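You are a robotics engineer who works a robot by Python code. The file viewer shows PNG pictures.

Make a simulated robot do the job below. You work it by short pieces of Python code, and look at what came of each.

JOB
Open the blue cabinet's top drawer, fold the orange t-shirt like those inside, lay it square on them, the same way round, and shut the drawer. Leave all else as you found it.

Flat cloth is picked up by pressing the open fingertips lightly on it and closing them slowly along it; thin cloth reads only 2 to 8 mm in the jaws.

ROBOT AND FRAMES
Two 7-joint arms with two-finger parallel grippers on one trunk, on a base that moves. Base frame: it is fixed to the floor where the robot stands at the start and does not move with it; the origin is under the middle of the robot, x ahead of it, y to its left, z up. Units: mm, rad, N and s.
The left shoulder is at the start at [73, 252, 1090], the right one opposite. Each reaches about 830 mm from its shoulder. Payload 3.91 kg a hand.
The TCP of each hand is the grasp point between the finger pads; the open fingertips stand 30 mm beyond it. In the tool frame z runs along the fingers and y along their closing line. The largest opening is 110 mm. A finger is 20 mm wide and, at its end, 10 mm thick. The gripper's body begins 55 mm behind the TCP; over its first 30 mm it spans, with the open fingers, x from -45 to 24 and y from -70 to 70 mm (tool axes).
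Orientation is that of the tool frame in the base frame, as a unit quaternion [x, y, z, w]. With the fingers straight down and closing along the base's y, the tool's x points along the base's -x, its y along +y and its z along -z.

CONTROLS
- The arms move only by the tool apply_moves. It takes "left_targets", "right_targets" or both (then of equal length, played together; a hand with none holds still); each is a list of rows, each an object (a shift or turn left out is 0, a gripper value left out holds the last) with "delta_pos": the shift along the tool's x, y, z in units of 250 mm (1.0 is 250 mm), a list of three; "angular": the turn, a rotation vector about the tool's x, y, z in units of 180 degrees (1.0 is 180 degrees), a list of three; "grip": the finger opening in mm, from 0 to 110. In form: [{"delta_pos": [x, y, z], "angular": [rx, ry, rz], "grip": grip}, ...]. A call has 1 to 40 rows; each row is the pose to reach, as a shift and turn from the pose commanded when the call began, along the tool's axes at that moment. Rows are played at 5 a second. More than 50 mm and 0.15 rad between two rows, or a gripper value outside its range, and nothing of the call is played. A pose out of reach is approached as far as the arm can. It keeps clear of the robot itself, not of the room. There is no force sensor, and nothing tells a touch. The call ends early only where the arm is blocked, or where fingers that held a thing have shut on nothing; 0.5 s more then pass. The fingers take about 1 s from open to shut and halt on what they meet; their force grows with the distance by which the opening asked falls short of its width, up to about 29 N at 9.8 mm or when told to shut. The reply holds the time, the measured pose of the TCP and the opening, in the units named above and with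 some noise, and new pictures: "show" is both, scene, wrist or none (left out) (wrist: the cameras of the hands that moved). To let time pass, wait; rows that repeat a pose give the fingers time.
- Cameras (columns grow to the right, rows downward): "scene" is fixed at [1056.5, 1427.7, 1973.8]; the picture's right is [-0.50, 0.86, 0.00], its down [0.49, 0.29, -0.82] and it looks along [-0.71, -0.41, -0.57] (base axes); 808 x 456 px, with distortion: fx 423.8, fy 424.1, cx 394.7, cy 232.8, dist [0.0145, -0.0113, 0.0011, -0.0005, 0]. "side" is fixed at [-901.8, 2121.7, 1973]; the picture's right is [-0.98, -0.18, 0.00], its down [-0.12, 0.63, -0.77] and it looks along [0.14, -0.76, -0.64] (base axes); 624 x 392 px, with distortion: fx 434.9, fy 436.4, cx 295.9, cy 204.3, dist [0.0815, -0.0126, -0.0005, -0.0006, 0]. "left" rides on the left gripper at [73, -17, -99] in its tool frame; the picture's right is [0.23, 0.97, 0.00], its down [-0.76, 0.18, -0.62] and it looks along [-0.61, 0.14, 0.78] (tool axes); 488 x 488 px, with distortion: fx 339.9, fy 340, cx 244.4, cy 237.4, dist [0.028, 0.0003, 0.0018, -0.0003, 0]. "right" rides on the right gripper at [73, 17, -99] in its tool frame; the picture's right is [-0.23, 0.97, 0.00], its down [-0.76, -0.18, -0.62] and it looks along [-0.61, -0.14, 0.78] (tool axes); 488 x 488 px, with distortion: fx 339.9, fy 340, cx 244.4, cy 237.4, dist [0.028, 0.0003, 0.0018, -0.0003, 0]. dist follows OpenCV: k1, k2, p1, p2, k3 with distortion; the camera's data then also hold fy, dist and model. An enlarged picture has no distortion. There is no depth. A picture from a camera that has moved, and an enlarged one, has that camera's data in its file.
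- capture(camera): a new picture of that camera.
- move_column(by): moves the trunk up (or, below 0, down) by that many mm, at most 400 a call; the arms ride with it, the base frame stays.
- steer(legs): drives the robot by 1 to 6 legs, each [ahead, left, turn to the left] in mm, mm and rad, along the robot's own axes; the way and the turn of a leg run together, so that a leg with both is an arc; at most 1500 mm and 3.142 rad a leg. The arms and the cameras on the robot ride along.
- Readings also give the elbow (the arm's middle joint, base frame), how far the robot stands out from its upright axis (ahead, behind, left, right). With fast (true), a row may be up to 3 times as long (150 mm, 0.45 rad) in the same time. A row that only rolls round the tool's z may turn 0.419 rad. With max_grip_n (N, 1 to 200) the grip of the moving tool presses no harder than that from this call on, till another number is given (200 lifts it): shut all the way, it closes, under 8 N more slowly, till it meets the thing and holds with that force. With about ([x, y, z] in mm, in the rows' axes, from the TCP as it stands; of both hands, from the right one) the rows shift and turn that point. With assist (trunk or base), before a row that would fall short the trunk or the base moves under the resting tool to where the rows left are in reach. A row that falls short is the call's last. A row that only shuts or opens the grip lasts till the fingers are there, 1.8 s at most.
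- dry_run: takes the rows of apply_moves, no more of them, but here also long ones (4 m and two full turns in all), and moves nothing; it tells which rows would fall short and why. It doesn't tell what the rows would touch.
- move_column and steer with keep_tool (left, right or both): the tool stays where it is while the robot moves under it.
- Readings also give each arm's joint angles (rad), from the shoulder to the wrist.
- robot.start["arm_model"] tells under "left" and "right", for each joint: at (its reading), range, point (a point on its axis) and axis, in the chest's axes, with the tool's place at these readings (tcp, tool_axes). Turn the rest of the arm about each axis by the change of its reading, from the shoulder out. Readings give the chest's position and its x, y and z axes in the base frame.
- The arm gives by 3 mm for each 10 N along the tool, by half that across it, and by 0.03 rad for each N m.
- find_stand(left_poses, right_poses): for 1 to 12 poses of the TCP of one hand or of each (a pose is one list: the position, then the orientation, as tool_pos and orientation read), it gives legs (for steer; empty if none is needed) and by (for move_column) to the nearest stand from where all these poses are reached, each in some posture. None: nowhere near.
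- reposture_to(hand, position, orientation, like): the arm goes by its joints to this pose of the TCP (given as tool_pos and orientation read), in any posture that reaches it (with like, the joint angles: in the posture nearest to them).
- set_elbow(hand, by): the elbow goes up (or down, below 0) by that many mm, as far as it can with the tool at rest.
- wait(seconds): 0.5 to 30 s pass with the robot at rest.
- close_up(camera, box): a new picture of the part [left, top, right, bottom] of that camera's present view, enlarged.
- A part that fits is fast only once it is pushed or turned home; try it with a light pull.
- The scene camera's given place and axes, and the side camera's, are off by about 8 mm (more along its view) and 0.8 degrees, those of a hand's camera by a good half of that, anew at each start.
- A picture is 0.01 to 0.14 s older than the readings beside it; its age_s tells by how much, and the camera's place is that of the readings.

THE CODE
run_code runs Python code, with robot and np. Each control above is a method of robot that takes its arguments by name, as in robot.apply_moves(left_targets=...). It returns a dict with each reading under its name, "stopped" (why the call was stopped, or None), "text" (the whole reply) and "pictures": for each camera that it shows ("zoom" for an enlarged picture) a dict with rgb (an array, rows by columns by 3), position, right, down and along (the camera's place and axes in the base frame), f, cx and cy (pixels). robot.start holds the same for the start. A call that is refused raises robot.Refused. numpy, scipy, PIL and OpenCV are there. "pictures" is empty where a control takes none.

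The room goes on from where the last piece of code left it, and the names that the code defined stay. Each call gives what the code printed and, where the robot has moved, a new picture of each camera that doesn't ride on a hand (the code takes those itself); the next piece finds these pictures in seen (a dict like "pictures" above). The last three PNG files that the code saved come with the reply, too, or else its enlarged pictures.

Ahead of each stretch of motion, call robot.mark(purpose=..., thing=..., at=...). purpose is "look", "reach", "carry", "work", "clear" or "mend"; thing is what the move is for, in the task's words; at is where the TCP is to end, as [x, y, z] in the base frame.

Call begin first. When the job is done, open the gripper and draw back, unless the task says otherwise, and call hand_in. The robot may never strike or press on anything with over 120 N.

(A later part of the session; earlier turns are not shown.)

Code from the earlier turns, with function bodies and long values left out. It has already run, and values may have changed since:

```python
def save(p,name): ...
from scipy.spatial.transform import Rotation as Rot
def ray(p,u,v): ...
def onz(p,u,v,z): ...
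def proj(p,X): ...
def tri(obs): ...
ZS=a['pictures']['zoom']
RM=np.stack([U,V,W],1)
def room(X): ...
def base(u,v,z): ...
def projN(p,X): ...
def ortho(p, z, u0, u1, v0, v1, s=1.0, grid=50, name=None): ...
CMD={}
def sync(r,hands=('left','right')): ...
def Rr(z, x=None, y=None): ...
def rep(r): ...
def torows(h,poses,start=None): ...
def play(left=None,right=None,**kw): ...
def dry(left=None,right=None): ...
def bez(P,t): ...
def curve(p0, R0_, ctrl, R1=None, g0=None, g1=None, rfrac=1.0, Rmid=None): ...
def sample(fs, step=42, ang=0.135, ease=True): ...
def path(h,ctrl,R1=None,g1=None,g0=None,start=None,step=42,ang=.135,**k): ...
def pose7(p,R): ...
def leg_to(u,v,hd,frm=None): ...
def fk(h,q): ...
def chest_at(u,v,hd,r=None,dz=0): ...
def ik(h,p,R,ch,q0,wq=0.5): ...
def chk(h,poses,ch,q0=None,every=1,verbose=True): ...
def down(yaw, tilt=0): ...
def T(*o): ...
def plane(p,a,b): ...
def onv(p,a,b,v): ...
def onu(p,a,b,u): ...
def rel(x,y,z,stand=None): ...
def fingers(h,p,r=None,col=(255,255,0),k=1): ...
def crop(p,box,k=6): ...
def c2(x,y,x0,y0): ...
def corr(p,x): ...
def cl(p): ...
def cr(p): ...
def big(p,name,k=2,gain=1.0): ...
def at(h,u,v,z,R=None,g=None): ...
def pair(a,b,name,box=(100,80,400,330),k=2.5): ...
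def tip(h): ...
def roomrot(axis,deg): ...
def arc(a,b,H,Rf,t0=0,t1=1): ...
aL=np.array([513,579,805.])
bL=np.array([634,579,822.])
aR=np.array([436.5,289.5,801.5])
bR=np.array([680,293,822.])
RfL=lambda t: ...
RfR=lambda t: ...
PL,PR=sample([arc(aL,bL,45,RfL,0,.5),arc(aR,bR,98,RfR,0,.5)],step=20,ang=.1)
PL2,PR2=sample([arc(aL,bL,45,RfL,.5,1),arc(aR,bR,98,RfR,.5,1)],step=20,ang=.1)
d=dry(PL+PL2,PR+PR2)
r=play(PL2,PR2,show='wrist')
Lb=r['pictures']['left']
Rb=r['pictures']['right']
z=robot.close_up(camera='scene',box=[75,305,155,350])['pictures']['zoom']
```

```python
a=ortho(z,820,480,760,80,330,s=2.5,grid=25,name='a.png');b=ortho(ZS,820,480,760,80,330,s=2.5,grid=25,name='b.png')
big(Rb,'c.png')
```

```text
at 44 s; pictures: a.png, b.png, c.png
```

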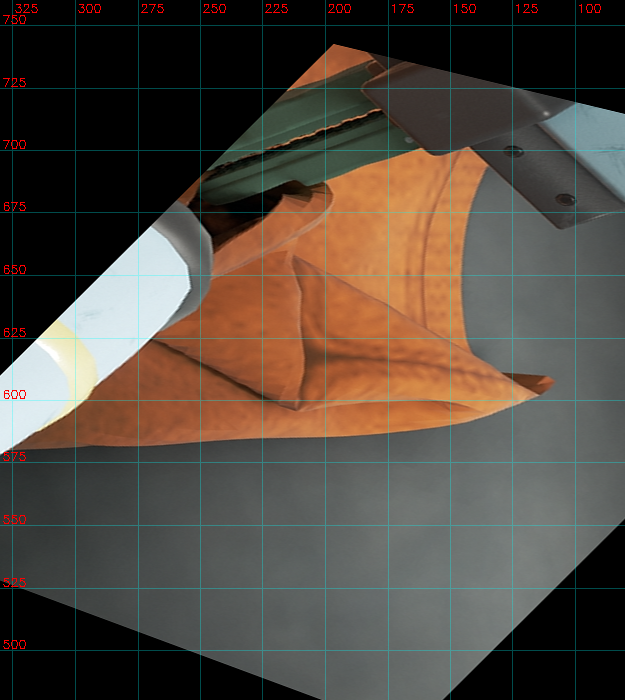

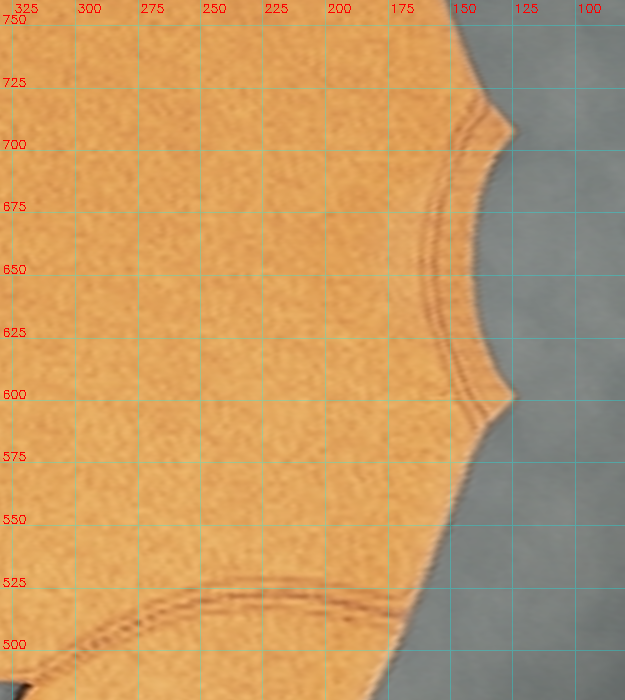

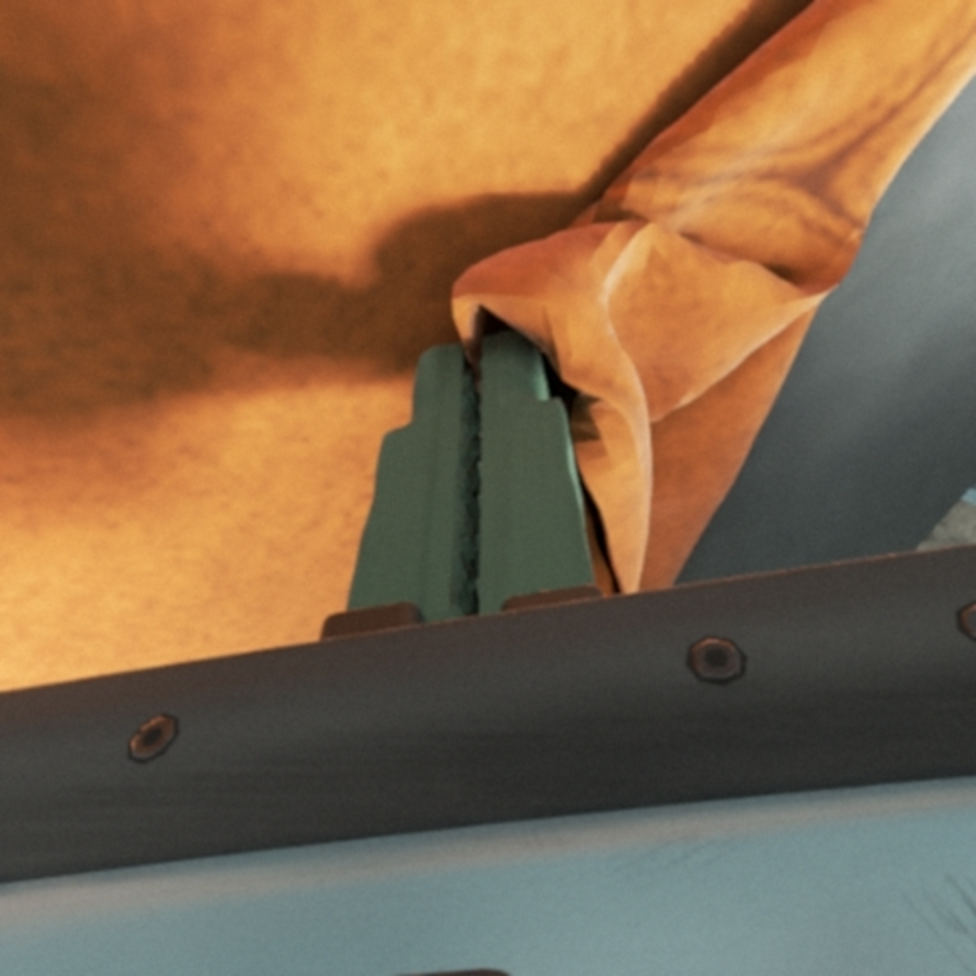

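```python
R_=CMD['right'][1]
PR=[(base(*p)-R_.apply([0,0,30]),R_,None) for p in [(674,286,828),(667,279,830),(662,274,824)]]
r=play(None,PR,show='wrist');Rc=r['pictures']['right'];big(Rc,'c.png')
z=robot.close_up(camera='scene',box=[75,305,155,350])['pictures']['zoom'];save(z,'b.png');ortho(z,820,480,760,80,330,s=2.5,grid=25,name='a.png');
```

```text
t=45.2 stopped=None robot(room)=[122.4 380.4] hd=-0.7 chest=[ 175.3  376.3 1101.4] travel=[-355.0, 160.0]
 left [645.7 578.5 849.4] w=2.2 z=[-0.37, -0.0, -0.93] x=[0.0, 1.0, -0.0] elbow=[ 491.7  782.4 1083.1] q=[2.09, 0.58, -1.76, 1.4, 1.88, -1.64, -0.76]
 right [673.4 274.1 851.3] w=2.2 z=[-0.38, -0.0, -0.93] x=[0.42, -0.89, -0.17] elbow=[ 517.5   68.4 1058.1] q=[2.0, 0.25, -1.6, 1.09, 1.8, -1.74, -1.2]
at 45 s; pictures: scene, side, c.png, b.png, a.png
```

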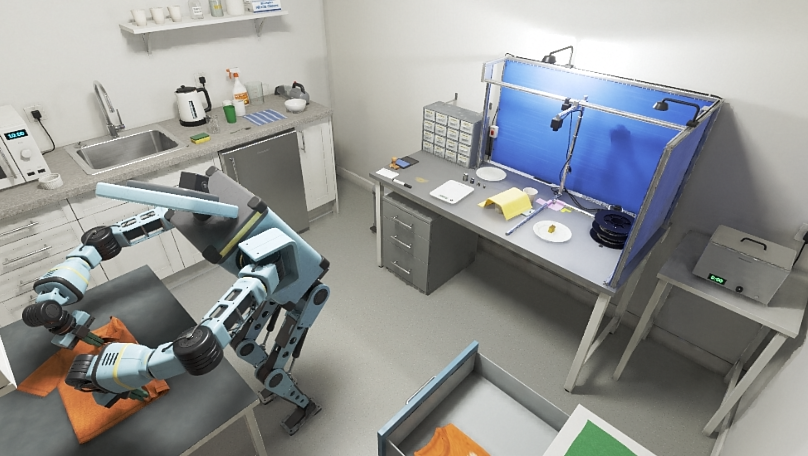

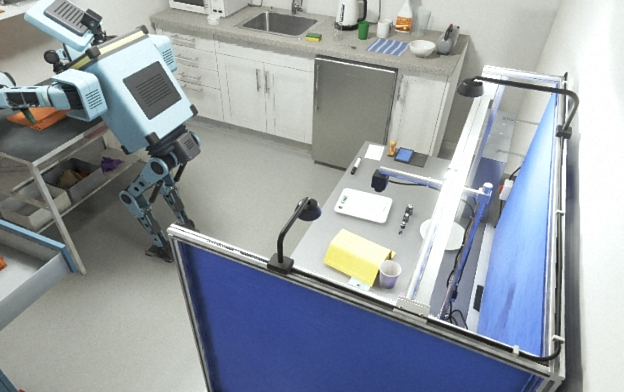

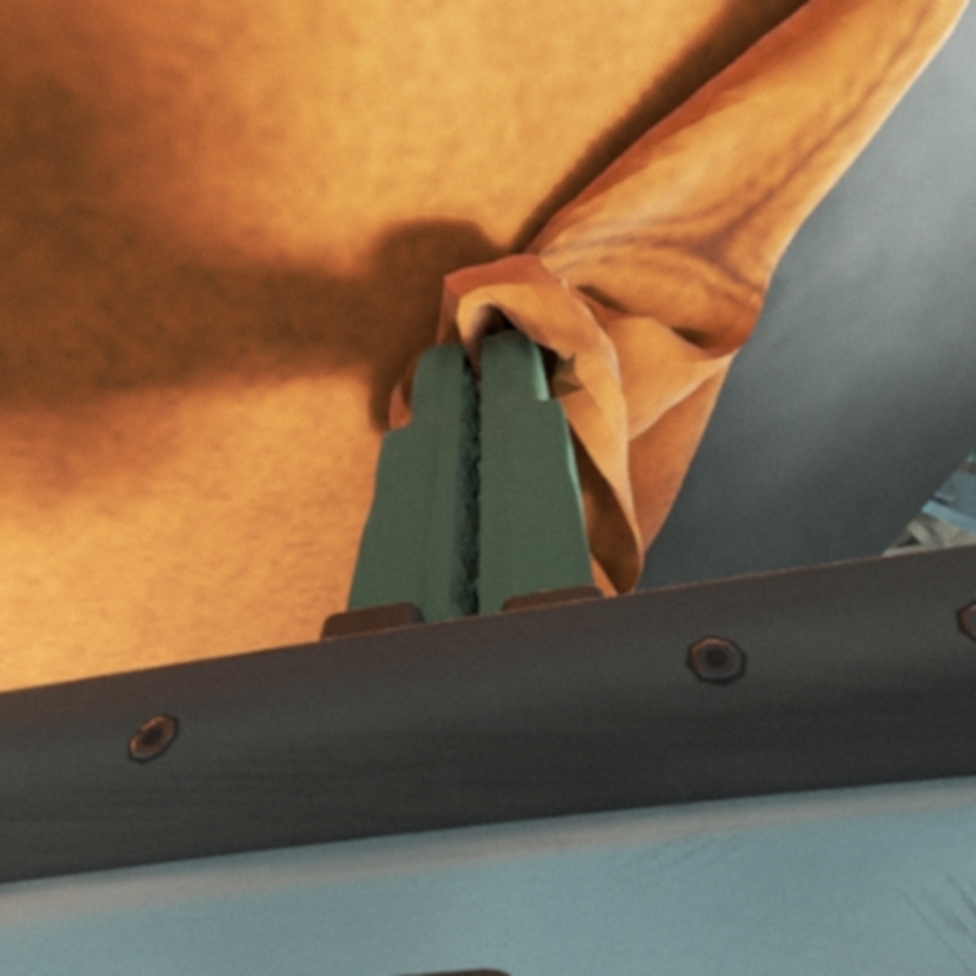

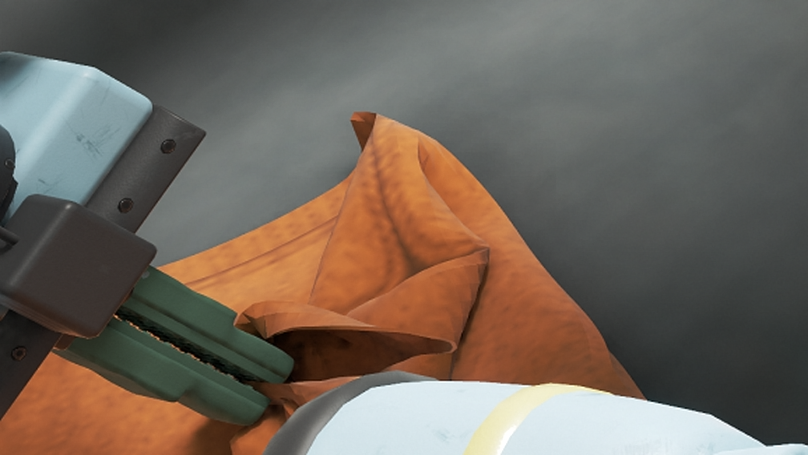

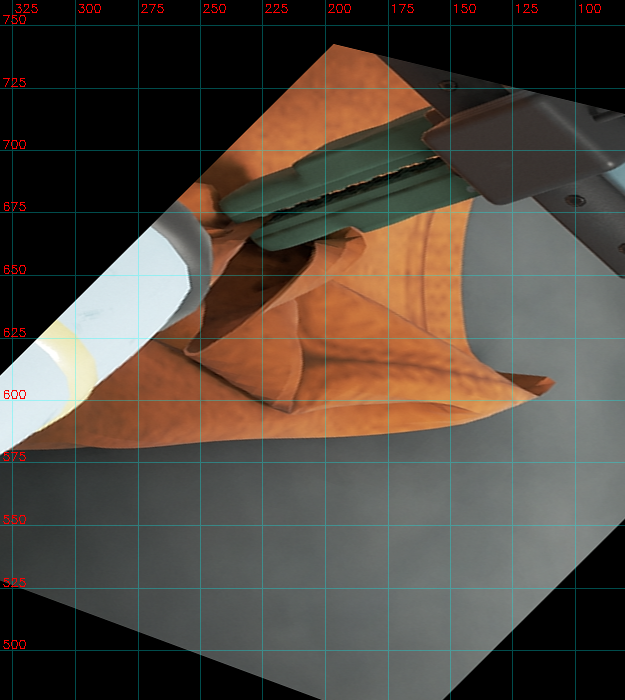

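```python
robot.mark(purpose='clear',thing="orange t-shirt, near side",at=base(715,579,930).tolist())
def tp(p,R,g=None): return (base(*p)-R.apply([0,0,30]),R,g)
RL_=CMD['left'][1];RR_=CMD['right'][1]
PL=[tp((636,579,821),RL_),tp((639,579,821),RL_),tp((645,579,822),RL_,18),tp((652,579,825),RL_,28),tp((662,579,838),RL_,34)]
PR=[tp((672,280,824),RR_),tp((680,285,823),RR_),tp((687,287,824),RR_,18),tp((695,290,827),RR_,28),tp((703,292,842),RR_,34)]
fl=curve(PL[-1][0],RL_,[(700,579,920),(715,560,950)],down(-90),34,40)
fr=curve(PR[-1][0],RR_,[(725,290,920),(730,250,960)],down(90),34,40)
A,B=sample([fl,fr],step=35)
d=dry(PL+A,PR+B)
if 'every row' in d['text']:
    r=play(PL+A,PR+B,show='wrist');Ld=r['pictures']['left'];Rd=r['pictures']['right'];pair(Ld,Rd,'a.png',box=(0,0,488,340),k=1.6)
    z=robot.close_up(camera='scene',box=[0,290,215,456])['pictures']['zoom'];save(z,'b.png')
    z2=robot.close_up(camera='side',box=[0,70,130,150])['pictures']['zoom'];save(z2,'c.png')
```

```text
DRY: every row is in reach
t=48.1 stopped=None robot(room)=[122.4 380.4] hd=-0.7 chest=[ 175.6  376.3 1100.6] travel=[-355.0, 160.0]
 left [716.1 559.6 949.4] w=40.3 z=[-0.0, 0.0, -1.0] x=[0.0, 1.0, 0.0] elbow=[ 493.2  772.4 1137. ] q=[2.27, 0.55, -1.69, 1.4, 1.72, -1.57, -0.71]
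 right [730.  250.1 959.2] w=40.3 z=[0.0, 0.0, -1.0] x=[0.0, -1.0, -0.0] elbow=[ 509.9   34.4 1127.8] q=[2.22, 0.35, -1.58, 1.23, 1.66, -1.63, -0.7]
at 48 s; pictures: scene, side, a.png, b.png, c.png
```

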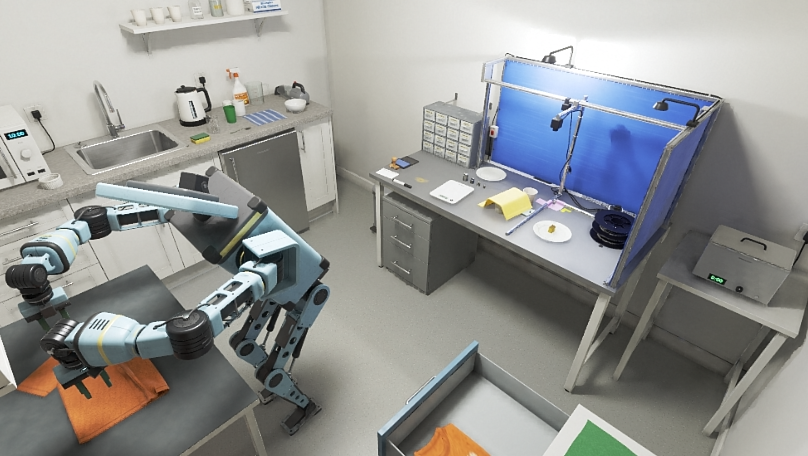

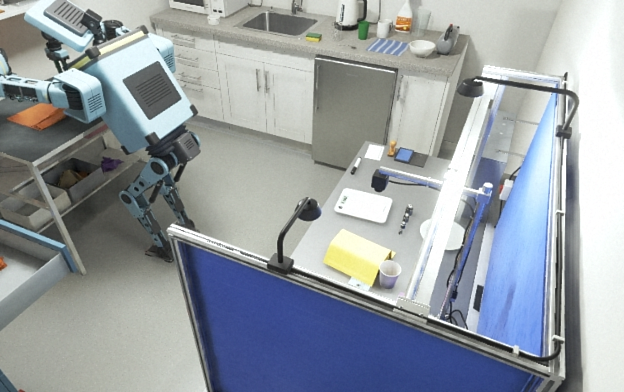

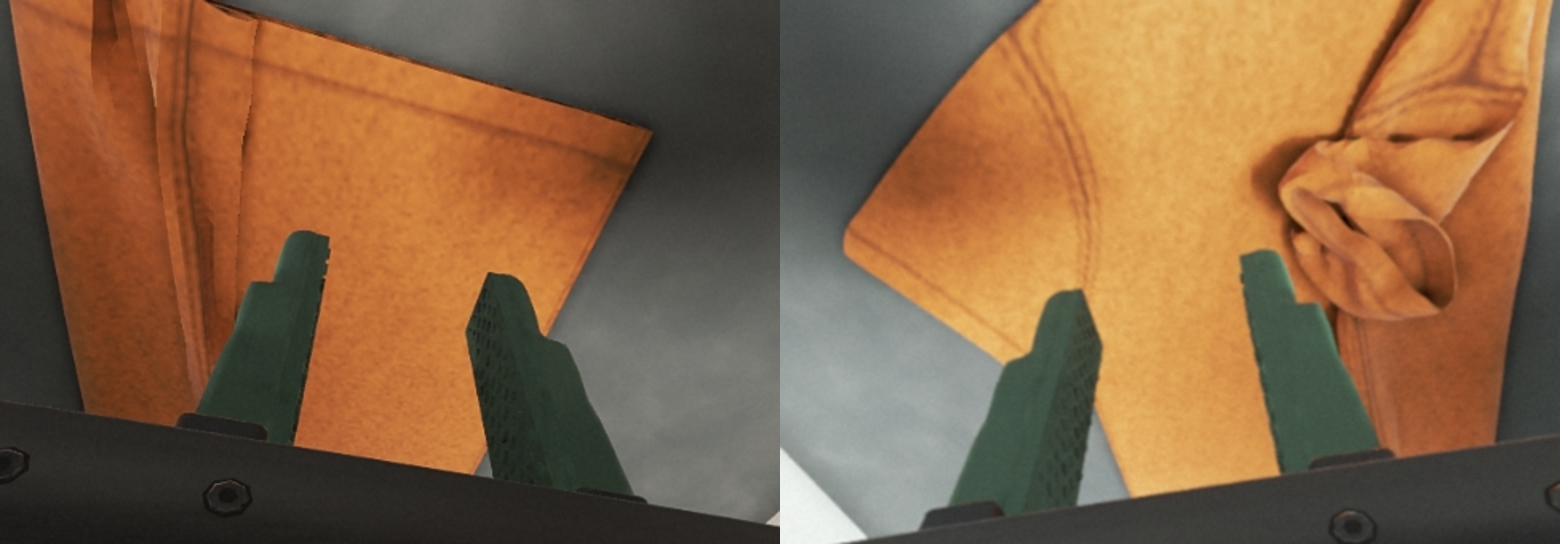

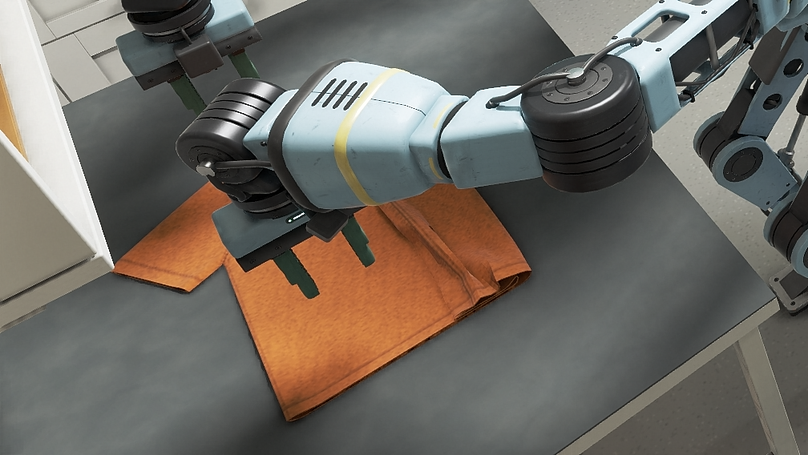

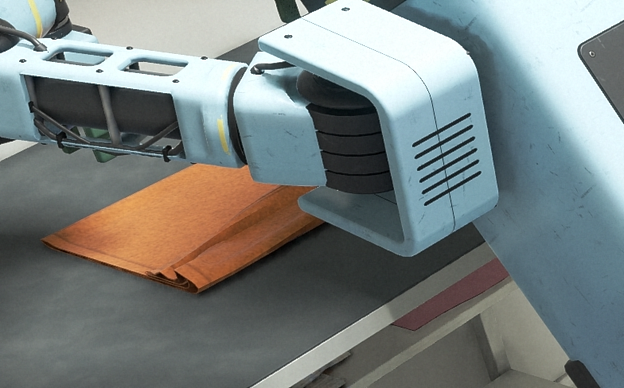

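```python
zz=robot.close_up(camera='right',box=[270,20,488,238])['pictures']['zoom'];big(zz,'a.png')
a=ortho(cl(Ld),808,520,940,130,650,s=1.6,grid=25,name='b.png');b=ortho(cr(Rd),806,520,940,130,650,s=1.6,grid=25,name='c.png')
```

```text
at 48 s; pictures: a.png, b.png, c.png
```

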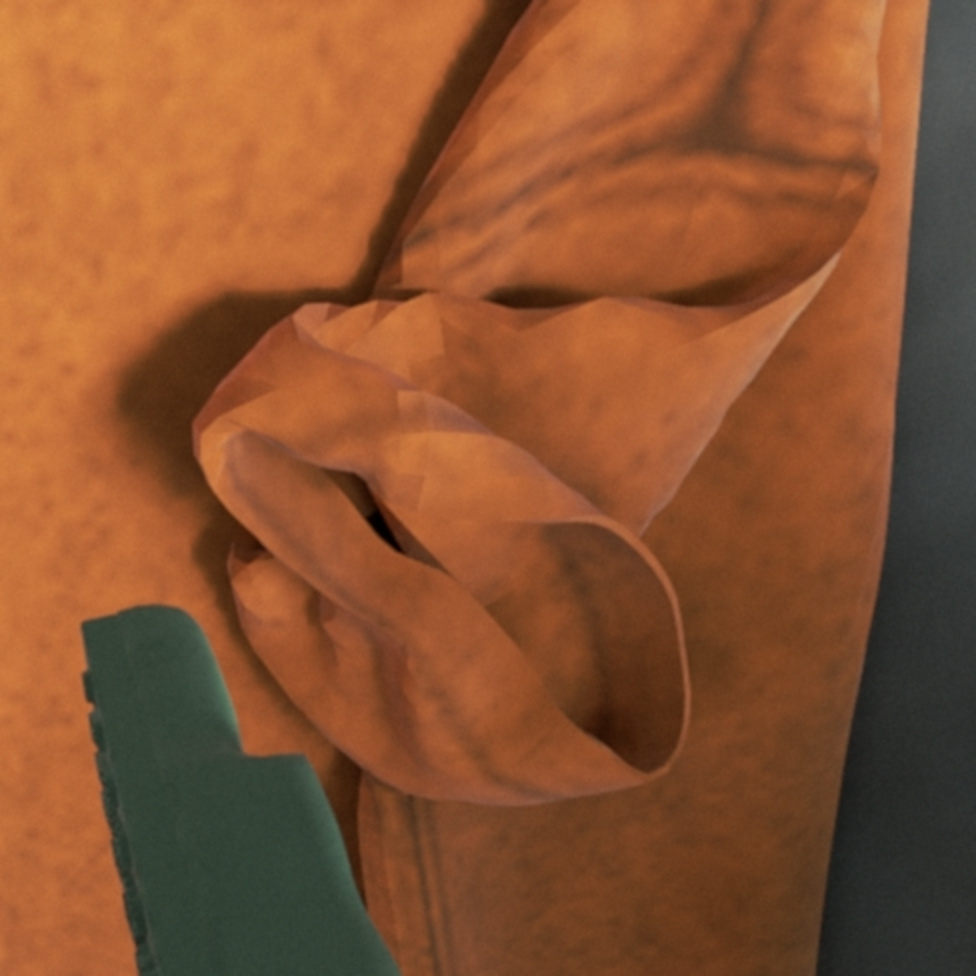

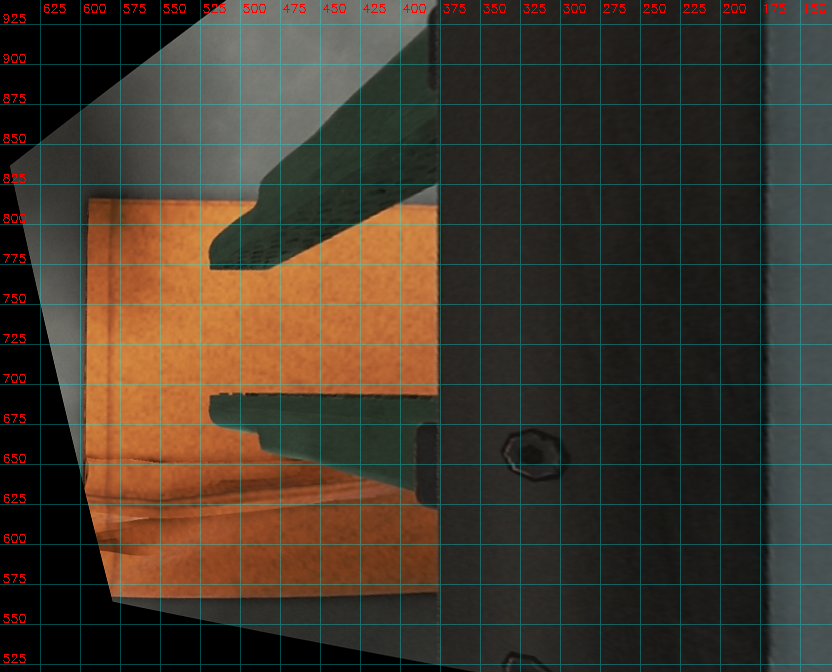

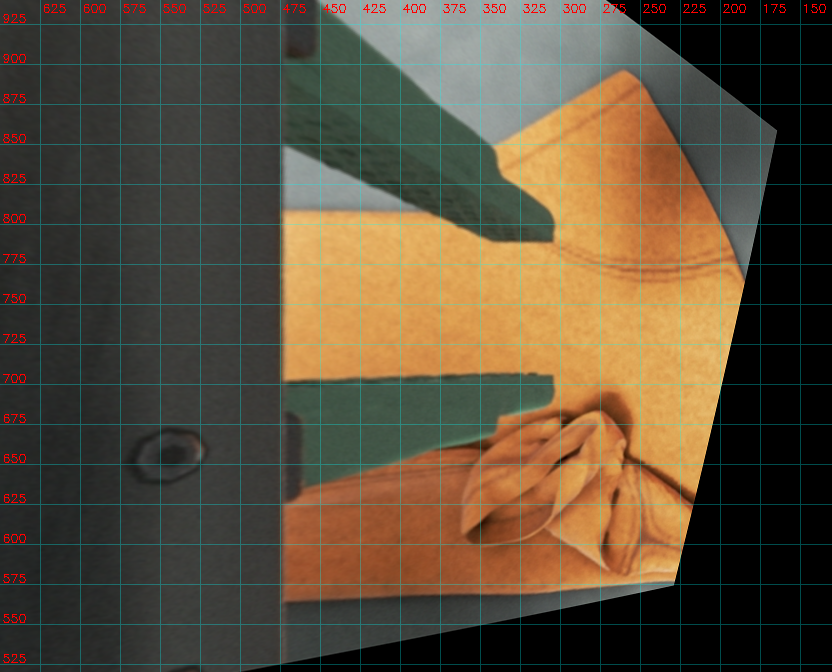

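```python
robot.mark(purpose='mend',thing="orange t-shirt, bunched near sleeve",at=base(620,320,855).tolist())
P=path('right',[(635,300,915)],down(90),step=35)
r=play(None,P,show='wrist');Re=r['pictures']['right'];big(Re,'a.png')
z=robot.close_up(camera='scene',box=[75,305,165,365])['pictures']['zoom'];save(z,'b.png')
```

```text
t=49.5 stopped=None robot(room)=[122.4 380.4] hd=-0.7 chest=[ 175.4  376.2 1101.5] travel=[-355.0, 160.0]
 left [716.  559.7 949.2] w=40.3 z=[-0.0, 0.0, -1.0] x=[0.0, 1.0, 0.0] elbow=[ 493.   772.5 1137.9] q=[2.27, 0.55, -1.69, 1.4, 1.72, -1.56, -0.71]
 right [634.7 300.1 914.4] w=40.3 z=[0.0, 0.0, -1.0] x=[0.0, -1.0, -0.0] elbow=[ 506.7   19.1 1109. ] q=[2.16, 0.4, -1.61, 1.65, 1.62, -1.55, -0.33]
at 50 s; pictures: scene, side, a.png, b.png
```

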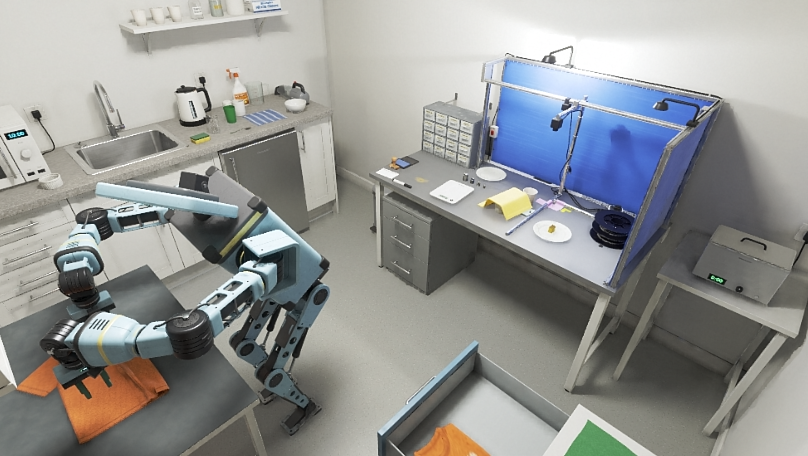

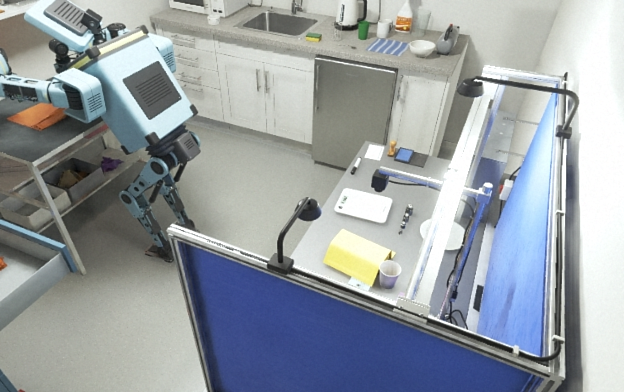

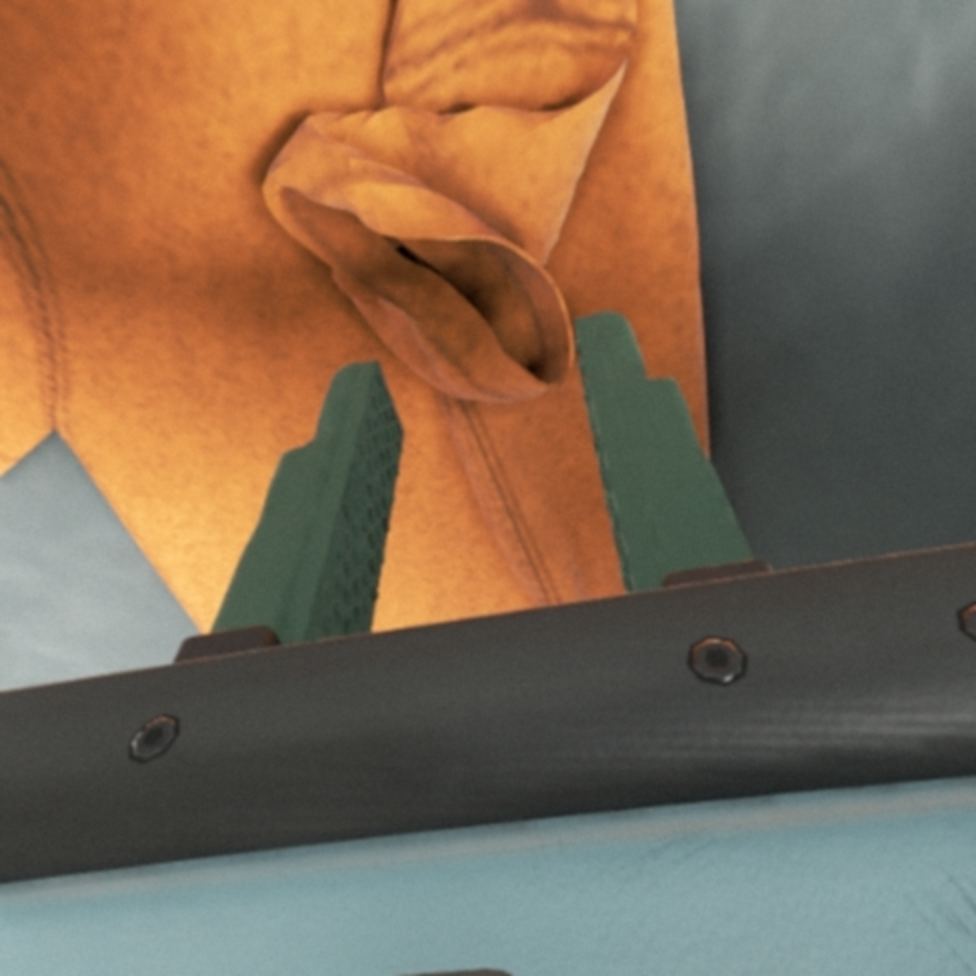

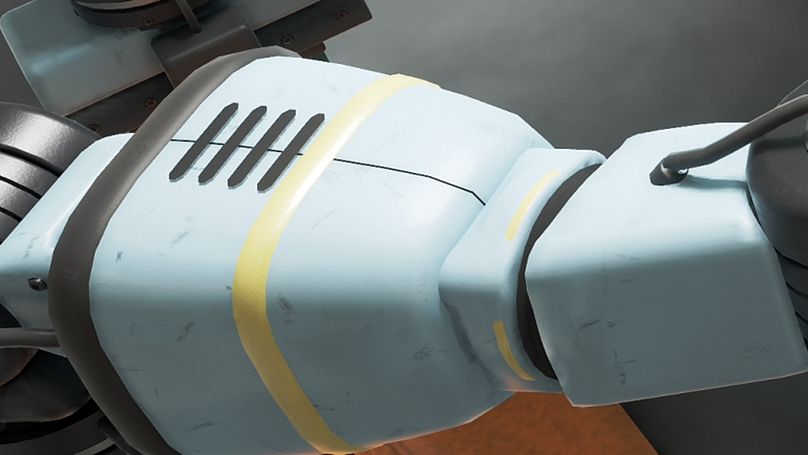

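```python
for n,a,b in [('lip corner',(665,772),(560,381)),('lip top',(600,521),(497,240)),('lip side',(688,680),(571,330)),('far end',(197,440),(264,185)),('bulge',(875,172),(634,35)),('fold pt',(305,305),(307,115))]:
    print(n,T((cr(zz),a[0]/2,a[1]/2),(cr(Re),b[0]/2,b[1]/2)))
```

```text
lip corner (array([619.6, 330.4, 846.2]), [0.6, 0.6])
lip top (array([628.9, 289.9, 837.3]), [0.1, 0.1])
lip side (array([614.1, 319.2, 838.6]), [0.5, 0.5])
far end (array([685. , 266.8, 829.2]), [0.9, 0.9])
bulge (array([587.6, 255.4, 819.2]), [0.5, 0.5])
fold pt (array([668.1, 253.2, 826.7]), [0.5, 0.5])
at 50 s; pictures: none, as the robot has not moved
```

```python
R_=down(90)
P=path('right',[(617,309,885),(617,309,855)],R_,g0=40,g1=30,step=25)
r=play(None,P+[(P[-1][0],R_,0)],show='wrist');Rf_=r['pictures']['right']
print(r['right_width'])
if r['right_width']>1.0:
    Rf=lambda t: roomrot([0,1,0],18*t)*down(90+15*t)
    P,=sample([arc((617,309,825),(708,306,822),22,Rf)],step=20,ang=.1)
    r=play(None,P,show='wrist');Rg=r['pictures']['right'];pair(Rf_,Rg,'a.png',box=(0,0,488,340),k=1.6)
else: big(Rf_,'a.png')
```

```text
t=51.4 stopped=None robot(room)=[122.4 380.4] hd=-0.7 chest=[ 175.3  376.2 1102.2] travel=[-355.0, 160.0]
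 left [716.  559.6 949.2] w=40.3 z=[-0.0, 0.0, -1.0] x=[0.0, 1.0, 0.0] elbow=[ 493.   772.5 1137.9] q=[2.27, 0.55, -1.69, 1.4, 1.72, -1.56, -0.71]
 right [616.9 308.8 854.9] w=1.8 z=[0.0, 0.0, -1.0] x=[0.0, -1.0, -0.0] elbow=[ 507.9   22.8 1080.8] q=[2.08, 0.39, -1.68, 1.7, 1.53, -1.46, -0.27]
1.8
t=53.4 stopped=None robot(room)=[122.4 380.4] hd=-0.7 chest=[ 175.2  376.3 1102.2] travel=[-355.0, 160.0]
 left [715.9 559.6 949.3] w=40.3 z=[-0.0, 0.0, -1.0] x=[0.0, 1.0, 0.0] elbow=[ 493.   772.5 1137.9] q=[2.27, 0.55, -1.69, 1.4, 1.72, -1.56, -0.71]
 right [717.5 306.3 850.5] w=1.8 z=[-0.31, 0.0, -0.95] x=[0.24, -0.97, -0.08] elbow=[ 522.7  132.9 1060.9] q=[2.01, 0.05, -1.6, 0.75, 1.74, -1.72, -1.13]
at 53 s; pictures: scene, side, a.png
```

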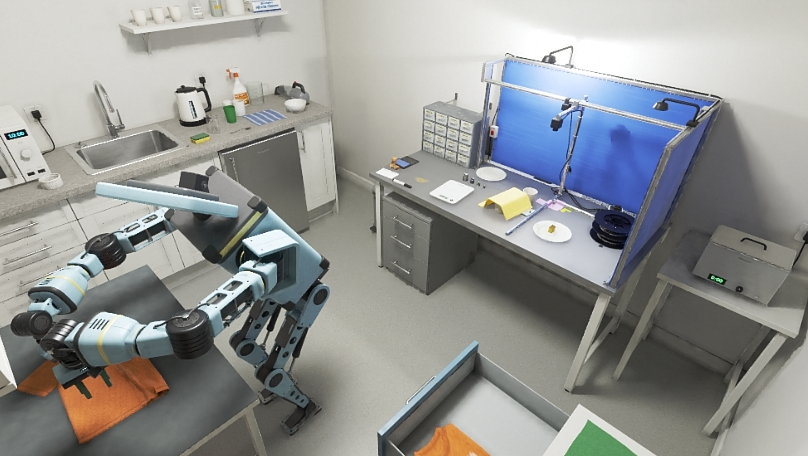

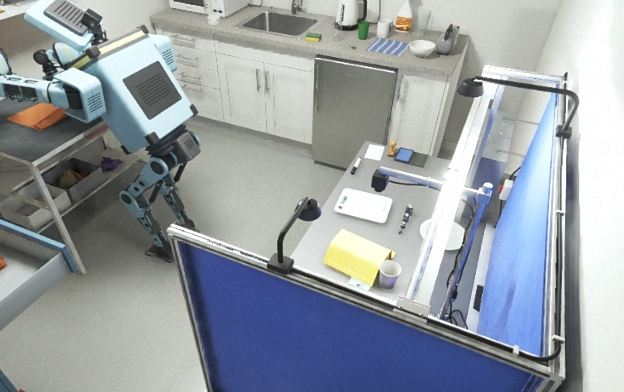

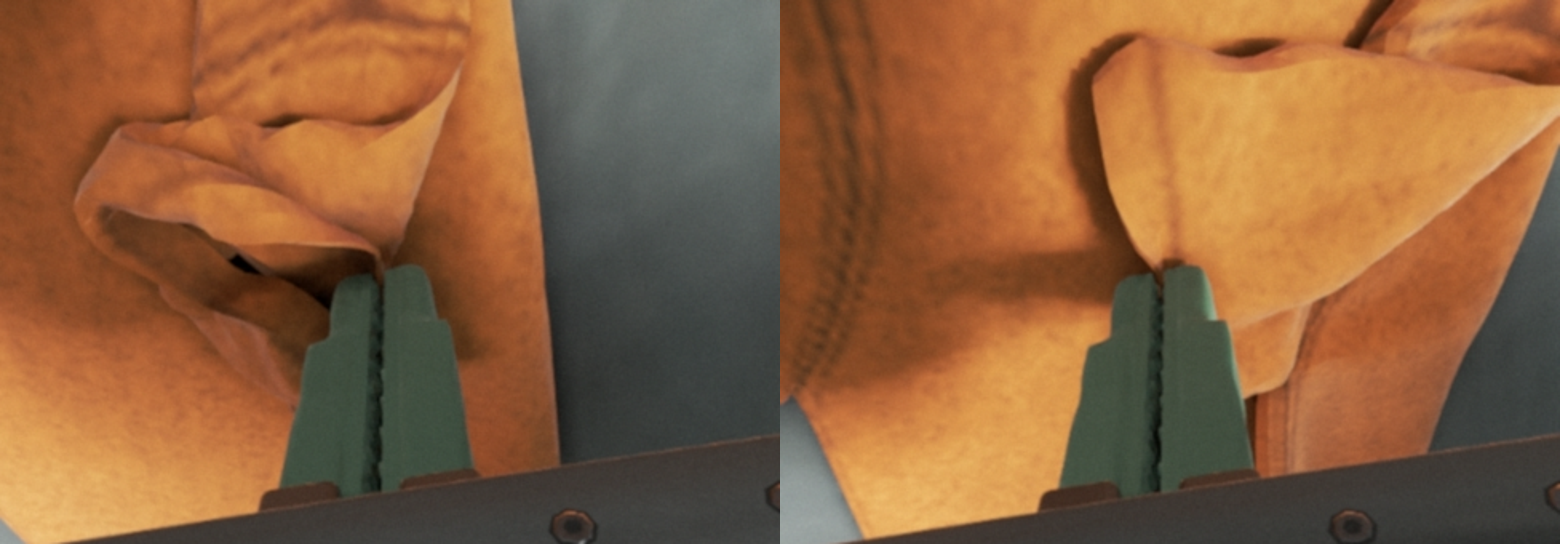

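```python
robot.mark(purpose='clear',thing="orange t-shirt, near sleeve",at=base(760,260,930).tolist())
RR_=CMD['right'][1]
PR=[tp((714,307,822),RR_,16),tp((720,308,826),RR_,26),tp((724,306,842),RR_,32)]
B=path('right',[(740,290,915),(755,235,935)],down(90),g0=32,g1=44,start=PR[-1],step=35)
r=play(None,PR+B,show='wrist');Rh=r['pictures']['right']
robot.mark(purpose='reach',thing="orange t-shirt, far hem corner and sleeve",at=base(880,260,832).tolist())
r=robot.steer(legs=[leg_to(212,395,0)]);sync(r);rep(r)
Li=robot.capture(camera='left')['pictures']['left'];Ri=robot.capture(camera='right')['pictures']['right']
big(Rh,'a.png');pair(Li,Ri,'b.png',box=(0,0,488,340),k=1.6)
```

```text
t=55.4 stopped=None robot(room)=[122.4 380.4] hd=-0.7 chest=[ 175.3  376.3 1101.9] travel=[-355.0, 160.0]
 left [715.7 559.6 949.3] w=40.3 z=[-0.0, 0.0, -1.0] x=[0.0, 1.0, 0.0] elbow=[ 493.4  772.5 1140. ] q=[2.28, 0.55, -1.71, 1.41, 1.73, -1.55, -0.71]
 right [754.7 235.5 934.4] w=42.2 z=[-0.0, -0.0, -1.0] x=[-0.0, -1.0, 0.0] elbow=[ 512.5   44.4 1118.1] q=[2.18, 0.32, -1.62, 1.1, 1.66, -1.59, -0.8]
t=56.8 stopped=None robot(room)=[211.2 391.4] hd=-0.0 chest=[ 263.8  391.1 1101.5] travel=[-356.0, 158.0]
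 left [802.  580.8 949. ] w=40.3 z=[-0.0, -0.0, -1.0] x=[-0.01, 1.0, -0.0] elbow=[ 576.1  790.9 1139.8] q=[2.28, 0.55, -1.71, 1.41, 1.73, -1.55, -0.71]
 right [845.4 256.8 933.9] w=42.2 z=[-0.0, -0.0, -1.0] x=[0.01, -1.0, 0.0] elbow=[ 604.8   63.7 1118.2] q=[2.18, 0.32, -1.62, 1.09, 1.66, -1.59, -0.81]
at 57 s; pictures: scene, side, a.png, b.png
```

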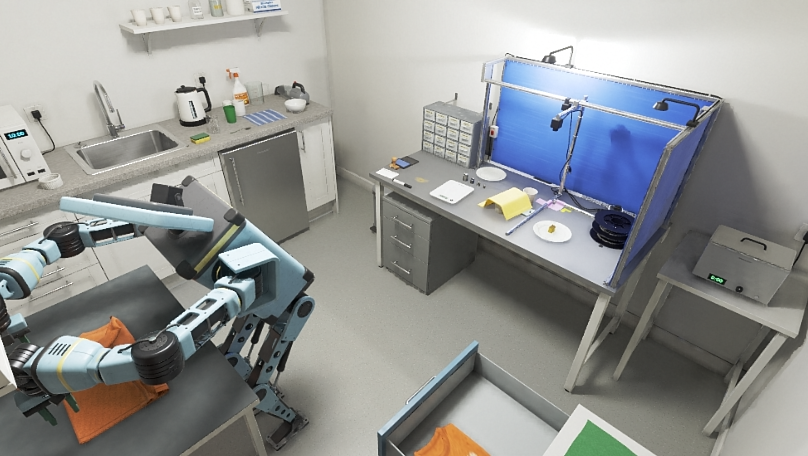

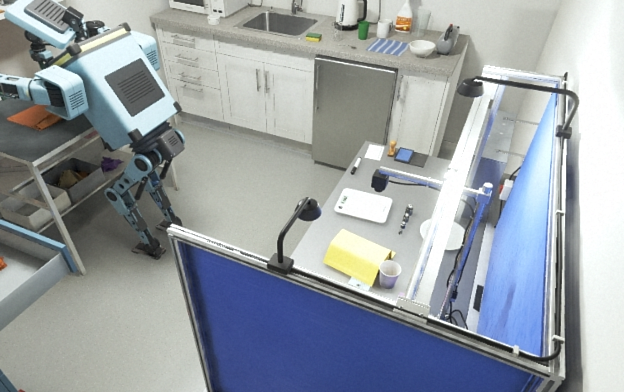

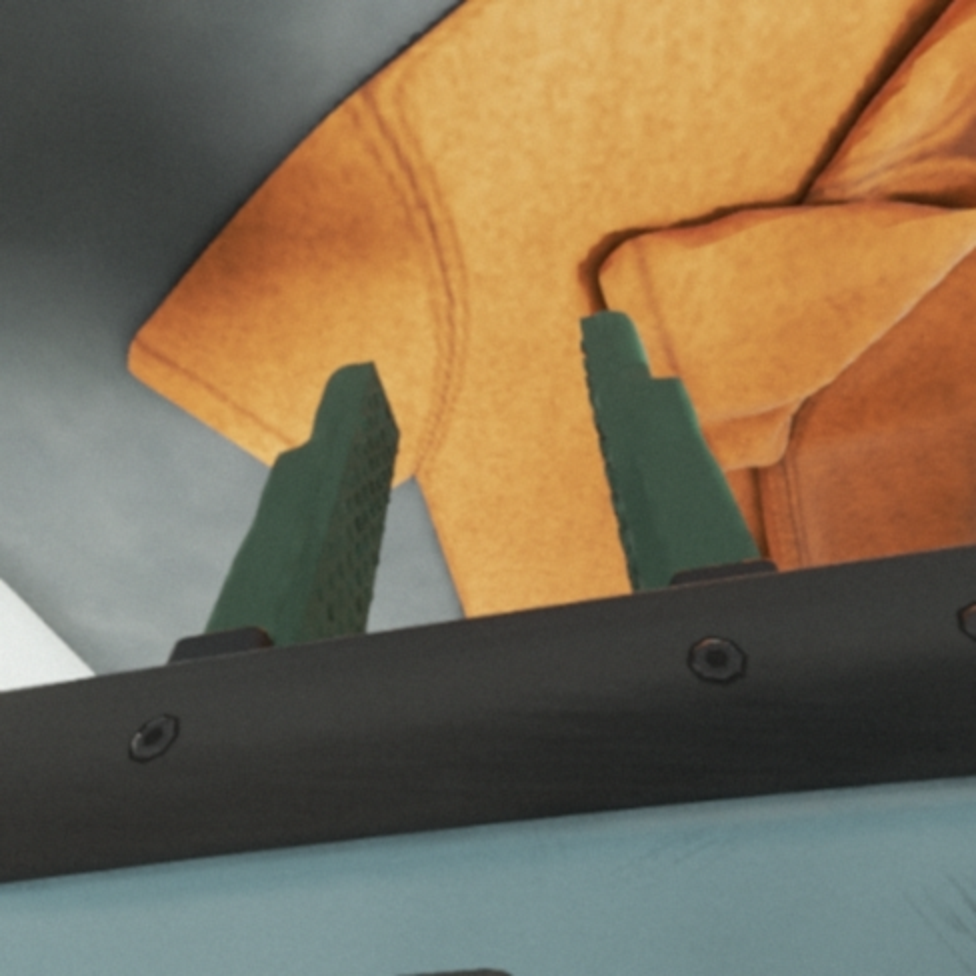

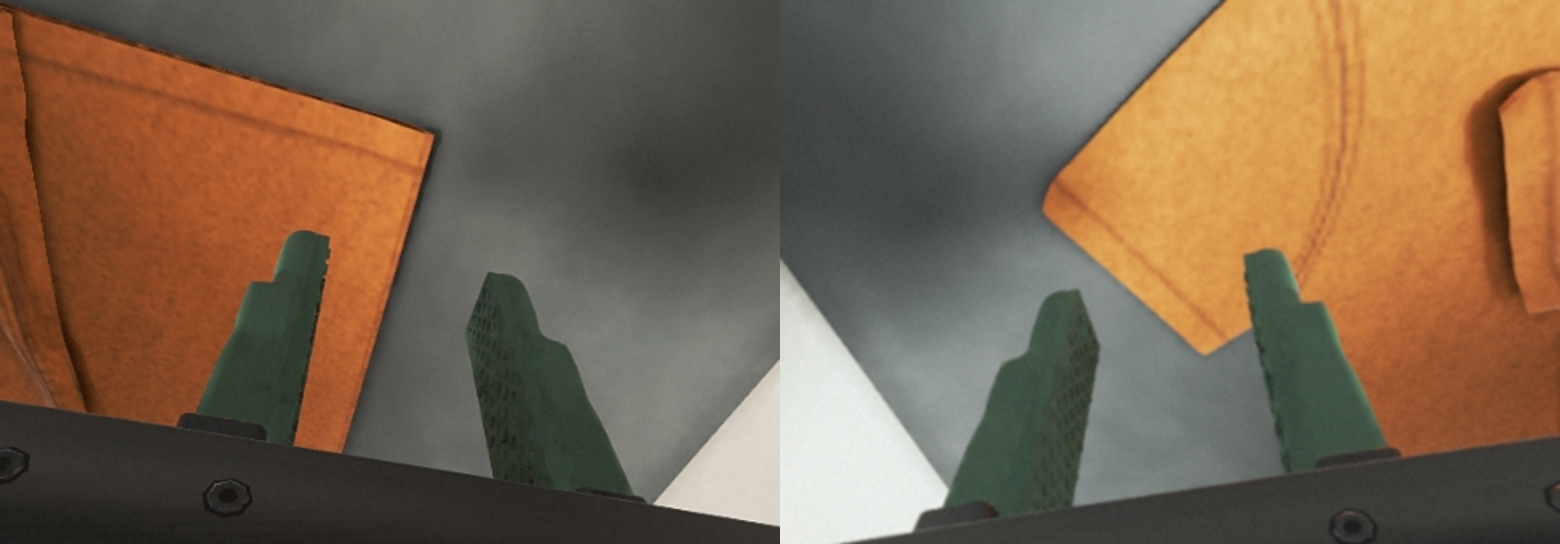

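```python
def pl(p,x,y,z,k=1.6,x0=0): return room(onz(p,(x-x0)/k,y/k,z))
for z in (803,808):
    print(z,'hemF',pl(cl(Li),434,133,z),'side',pl(cl(Li),343,452,z),'flap edge',pl(cl(Li),15,10,z),'| old',pl(cl(Ld),653,131,z),pl(cl(Ld),256,20,z))
    print('  tip',pl(cr(Ri),1042,210,z,x0=780),'cuff',pl(cr(Ri),1206,355,z,x0=780),'top',pl(cr(Ri),1222,0,z,x0=780),'| old',pl(cr(Rh),129,368,z,k=2),pl(cr(Rh),415,476,z,k=2),pl(cr(Rh),465,0,z,k=2))
print(T((cl(Li),434/1.6,133/1.6),(cl(Ld),653/1.6,131/1.6)),T((cr(Ri),262/1.6,210/1.6),(cr(Rh),129/2,368/2)))
z=robot.close_up(camera='scene',box=[0,290,215,456])['pictures']['zoom'];ortho(z,818,480,950,80,650,s=1.6,grid=25,name='a.png');
```

```text
803 hemF [814.8 594.1 803. ] side [813.4 394.5 803. ] flap edge [652.4 596.5 803. ] | old [818.7 594.  803. ] [652.8 595.2 803. ]
  tip [900.2 260.2 803. ] cuff [844.7 351.2 803. ] top [813.3 204.  803. ] | old [898.  260.3 803. ] [808.  335.5 803. ] [745.8 177.7 803. ]
808 hemF [814.2 595.3 808. ] side [812.8 399.7 808. ] flap edge [655.  597.6 808. ] | old [816.2 594.8 808. ] [653.8 595.9 808. ]
  tip [898.7 258.5 808. ] cuff [844.4 347.6 808. ] top [813.7 203.6 808. ] | old [894.5 258.2 808. ] [806.5 331.8 808. ] [745.6 177.4 808. ]
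(array([813.7, 595.9, 812.8]), [0.5, 0.5]) (array([901.9, 262.3, 797.4]), [0.3, 0.3])
at 57 s; pictures: a.png
```

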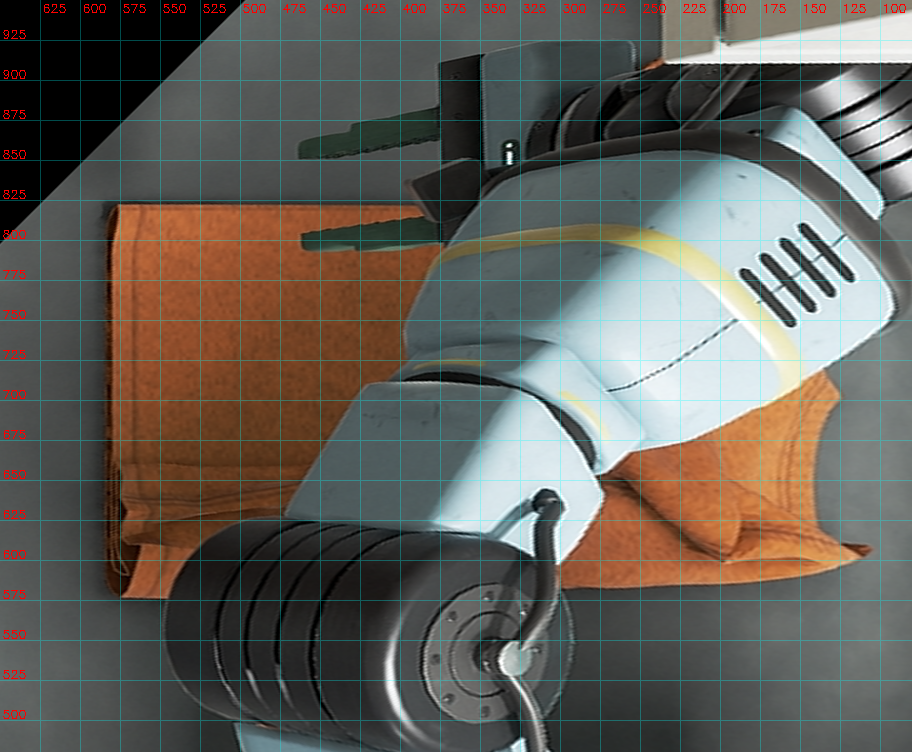

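```python
RLg=roomrot([0,1,0],3)*down(-90);RRg=roomrot([0,1,0],3)*down(90)
fl=curve(*CMD['left'],[(805,574,900),(805,574,848)],RLg,40,36)
fr=curve(*CMD['right'],[(888,261,910),(888,261,845)],RRg,42,38)
PL,PR=sample([fl,fr],step=30)
PL+=[at('left',805,574,z,RLg) for z in(838,832)];PR+=[at('right',888,261,z,RRg) for z in(835,828.5)]
d=dry(PL,PR)
if 'every row' in d['text']:
    r=play(PL,PR,show='wrist');Lj=r['pictures']['left'];Rj=r['pictures']['right'];pair(Lj,Rj,'a.png')
```

```text
DRY: every row is in reach
t=58.6 stopped=None robot(room)=[211.5 391.5] hd=-0.0 chest=[ 262.8  391.1 1102.5] travel=[-356.0, 158.0]
 left [804.6 574.2 835.4] w=37.3 z=[-0.04, 0.0, -1.0] x=[-0.0, 1.0, 0.0] elbow=[ 587.8  775.3 1084. ] q=[2.09, 0.5, -1.77, 1.33, 1.65, -1.4, -0.75]
 right [886.7 261.  829.3] w=39.2 z=[-0.05, 0.0, -1.0] x=[0.0, -1.0, -0.0] elbow=[ 612.2  145.  1055.9] q=[2.0, 0.07, -1.63, 0.56, 1.6, -1.49, -1.09]
at 59 s; pictures: scene, side, a.png
```

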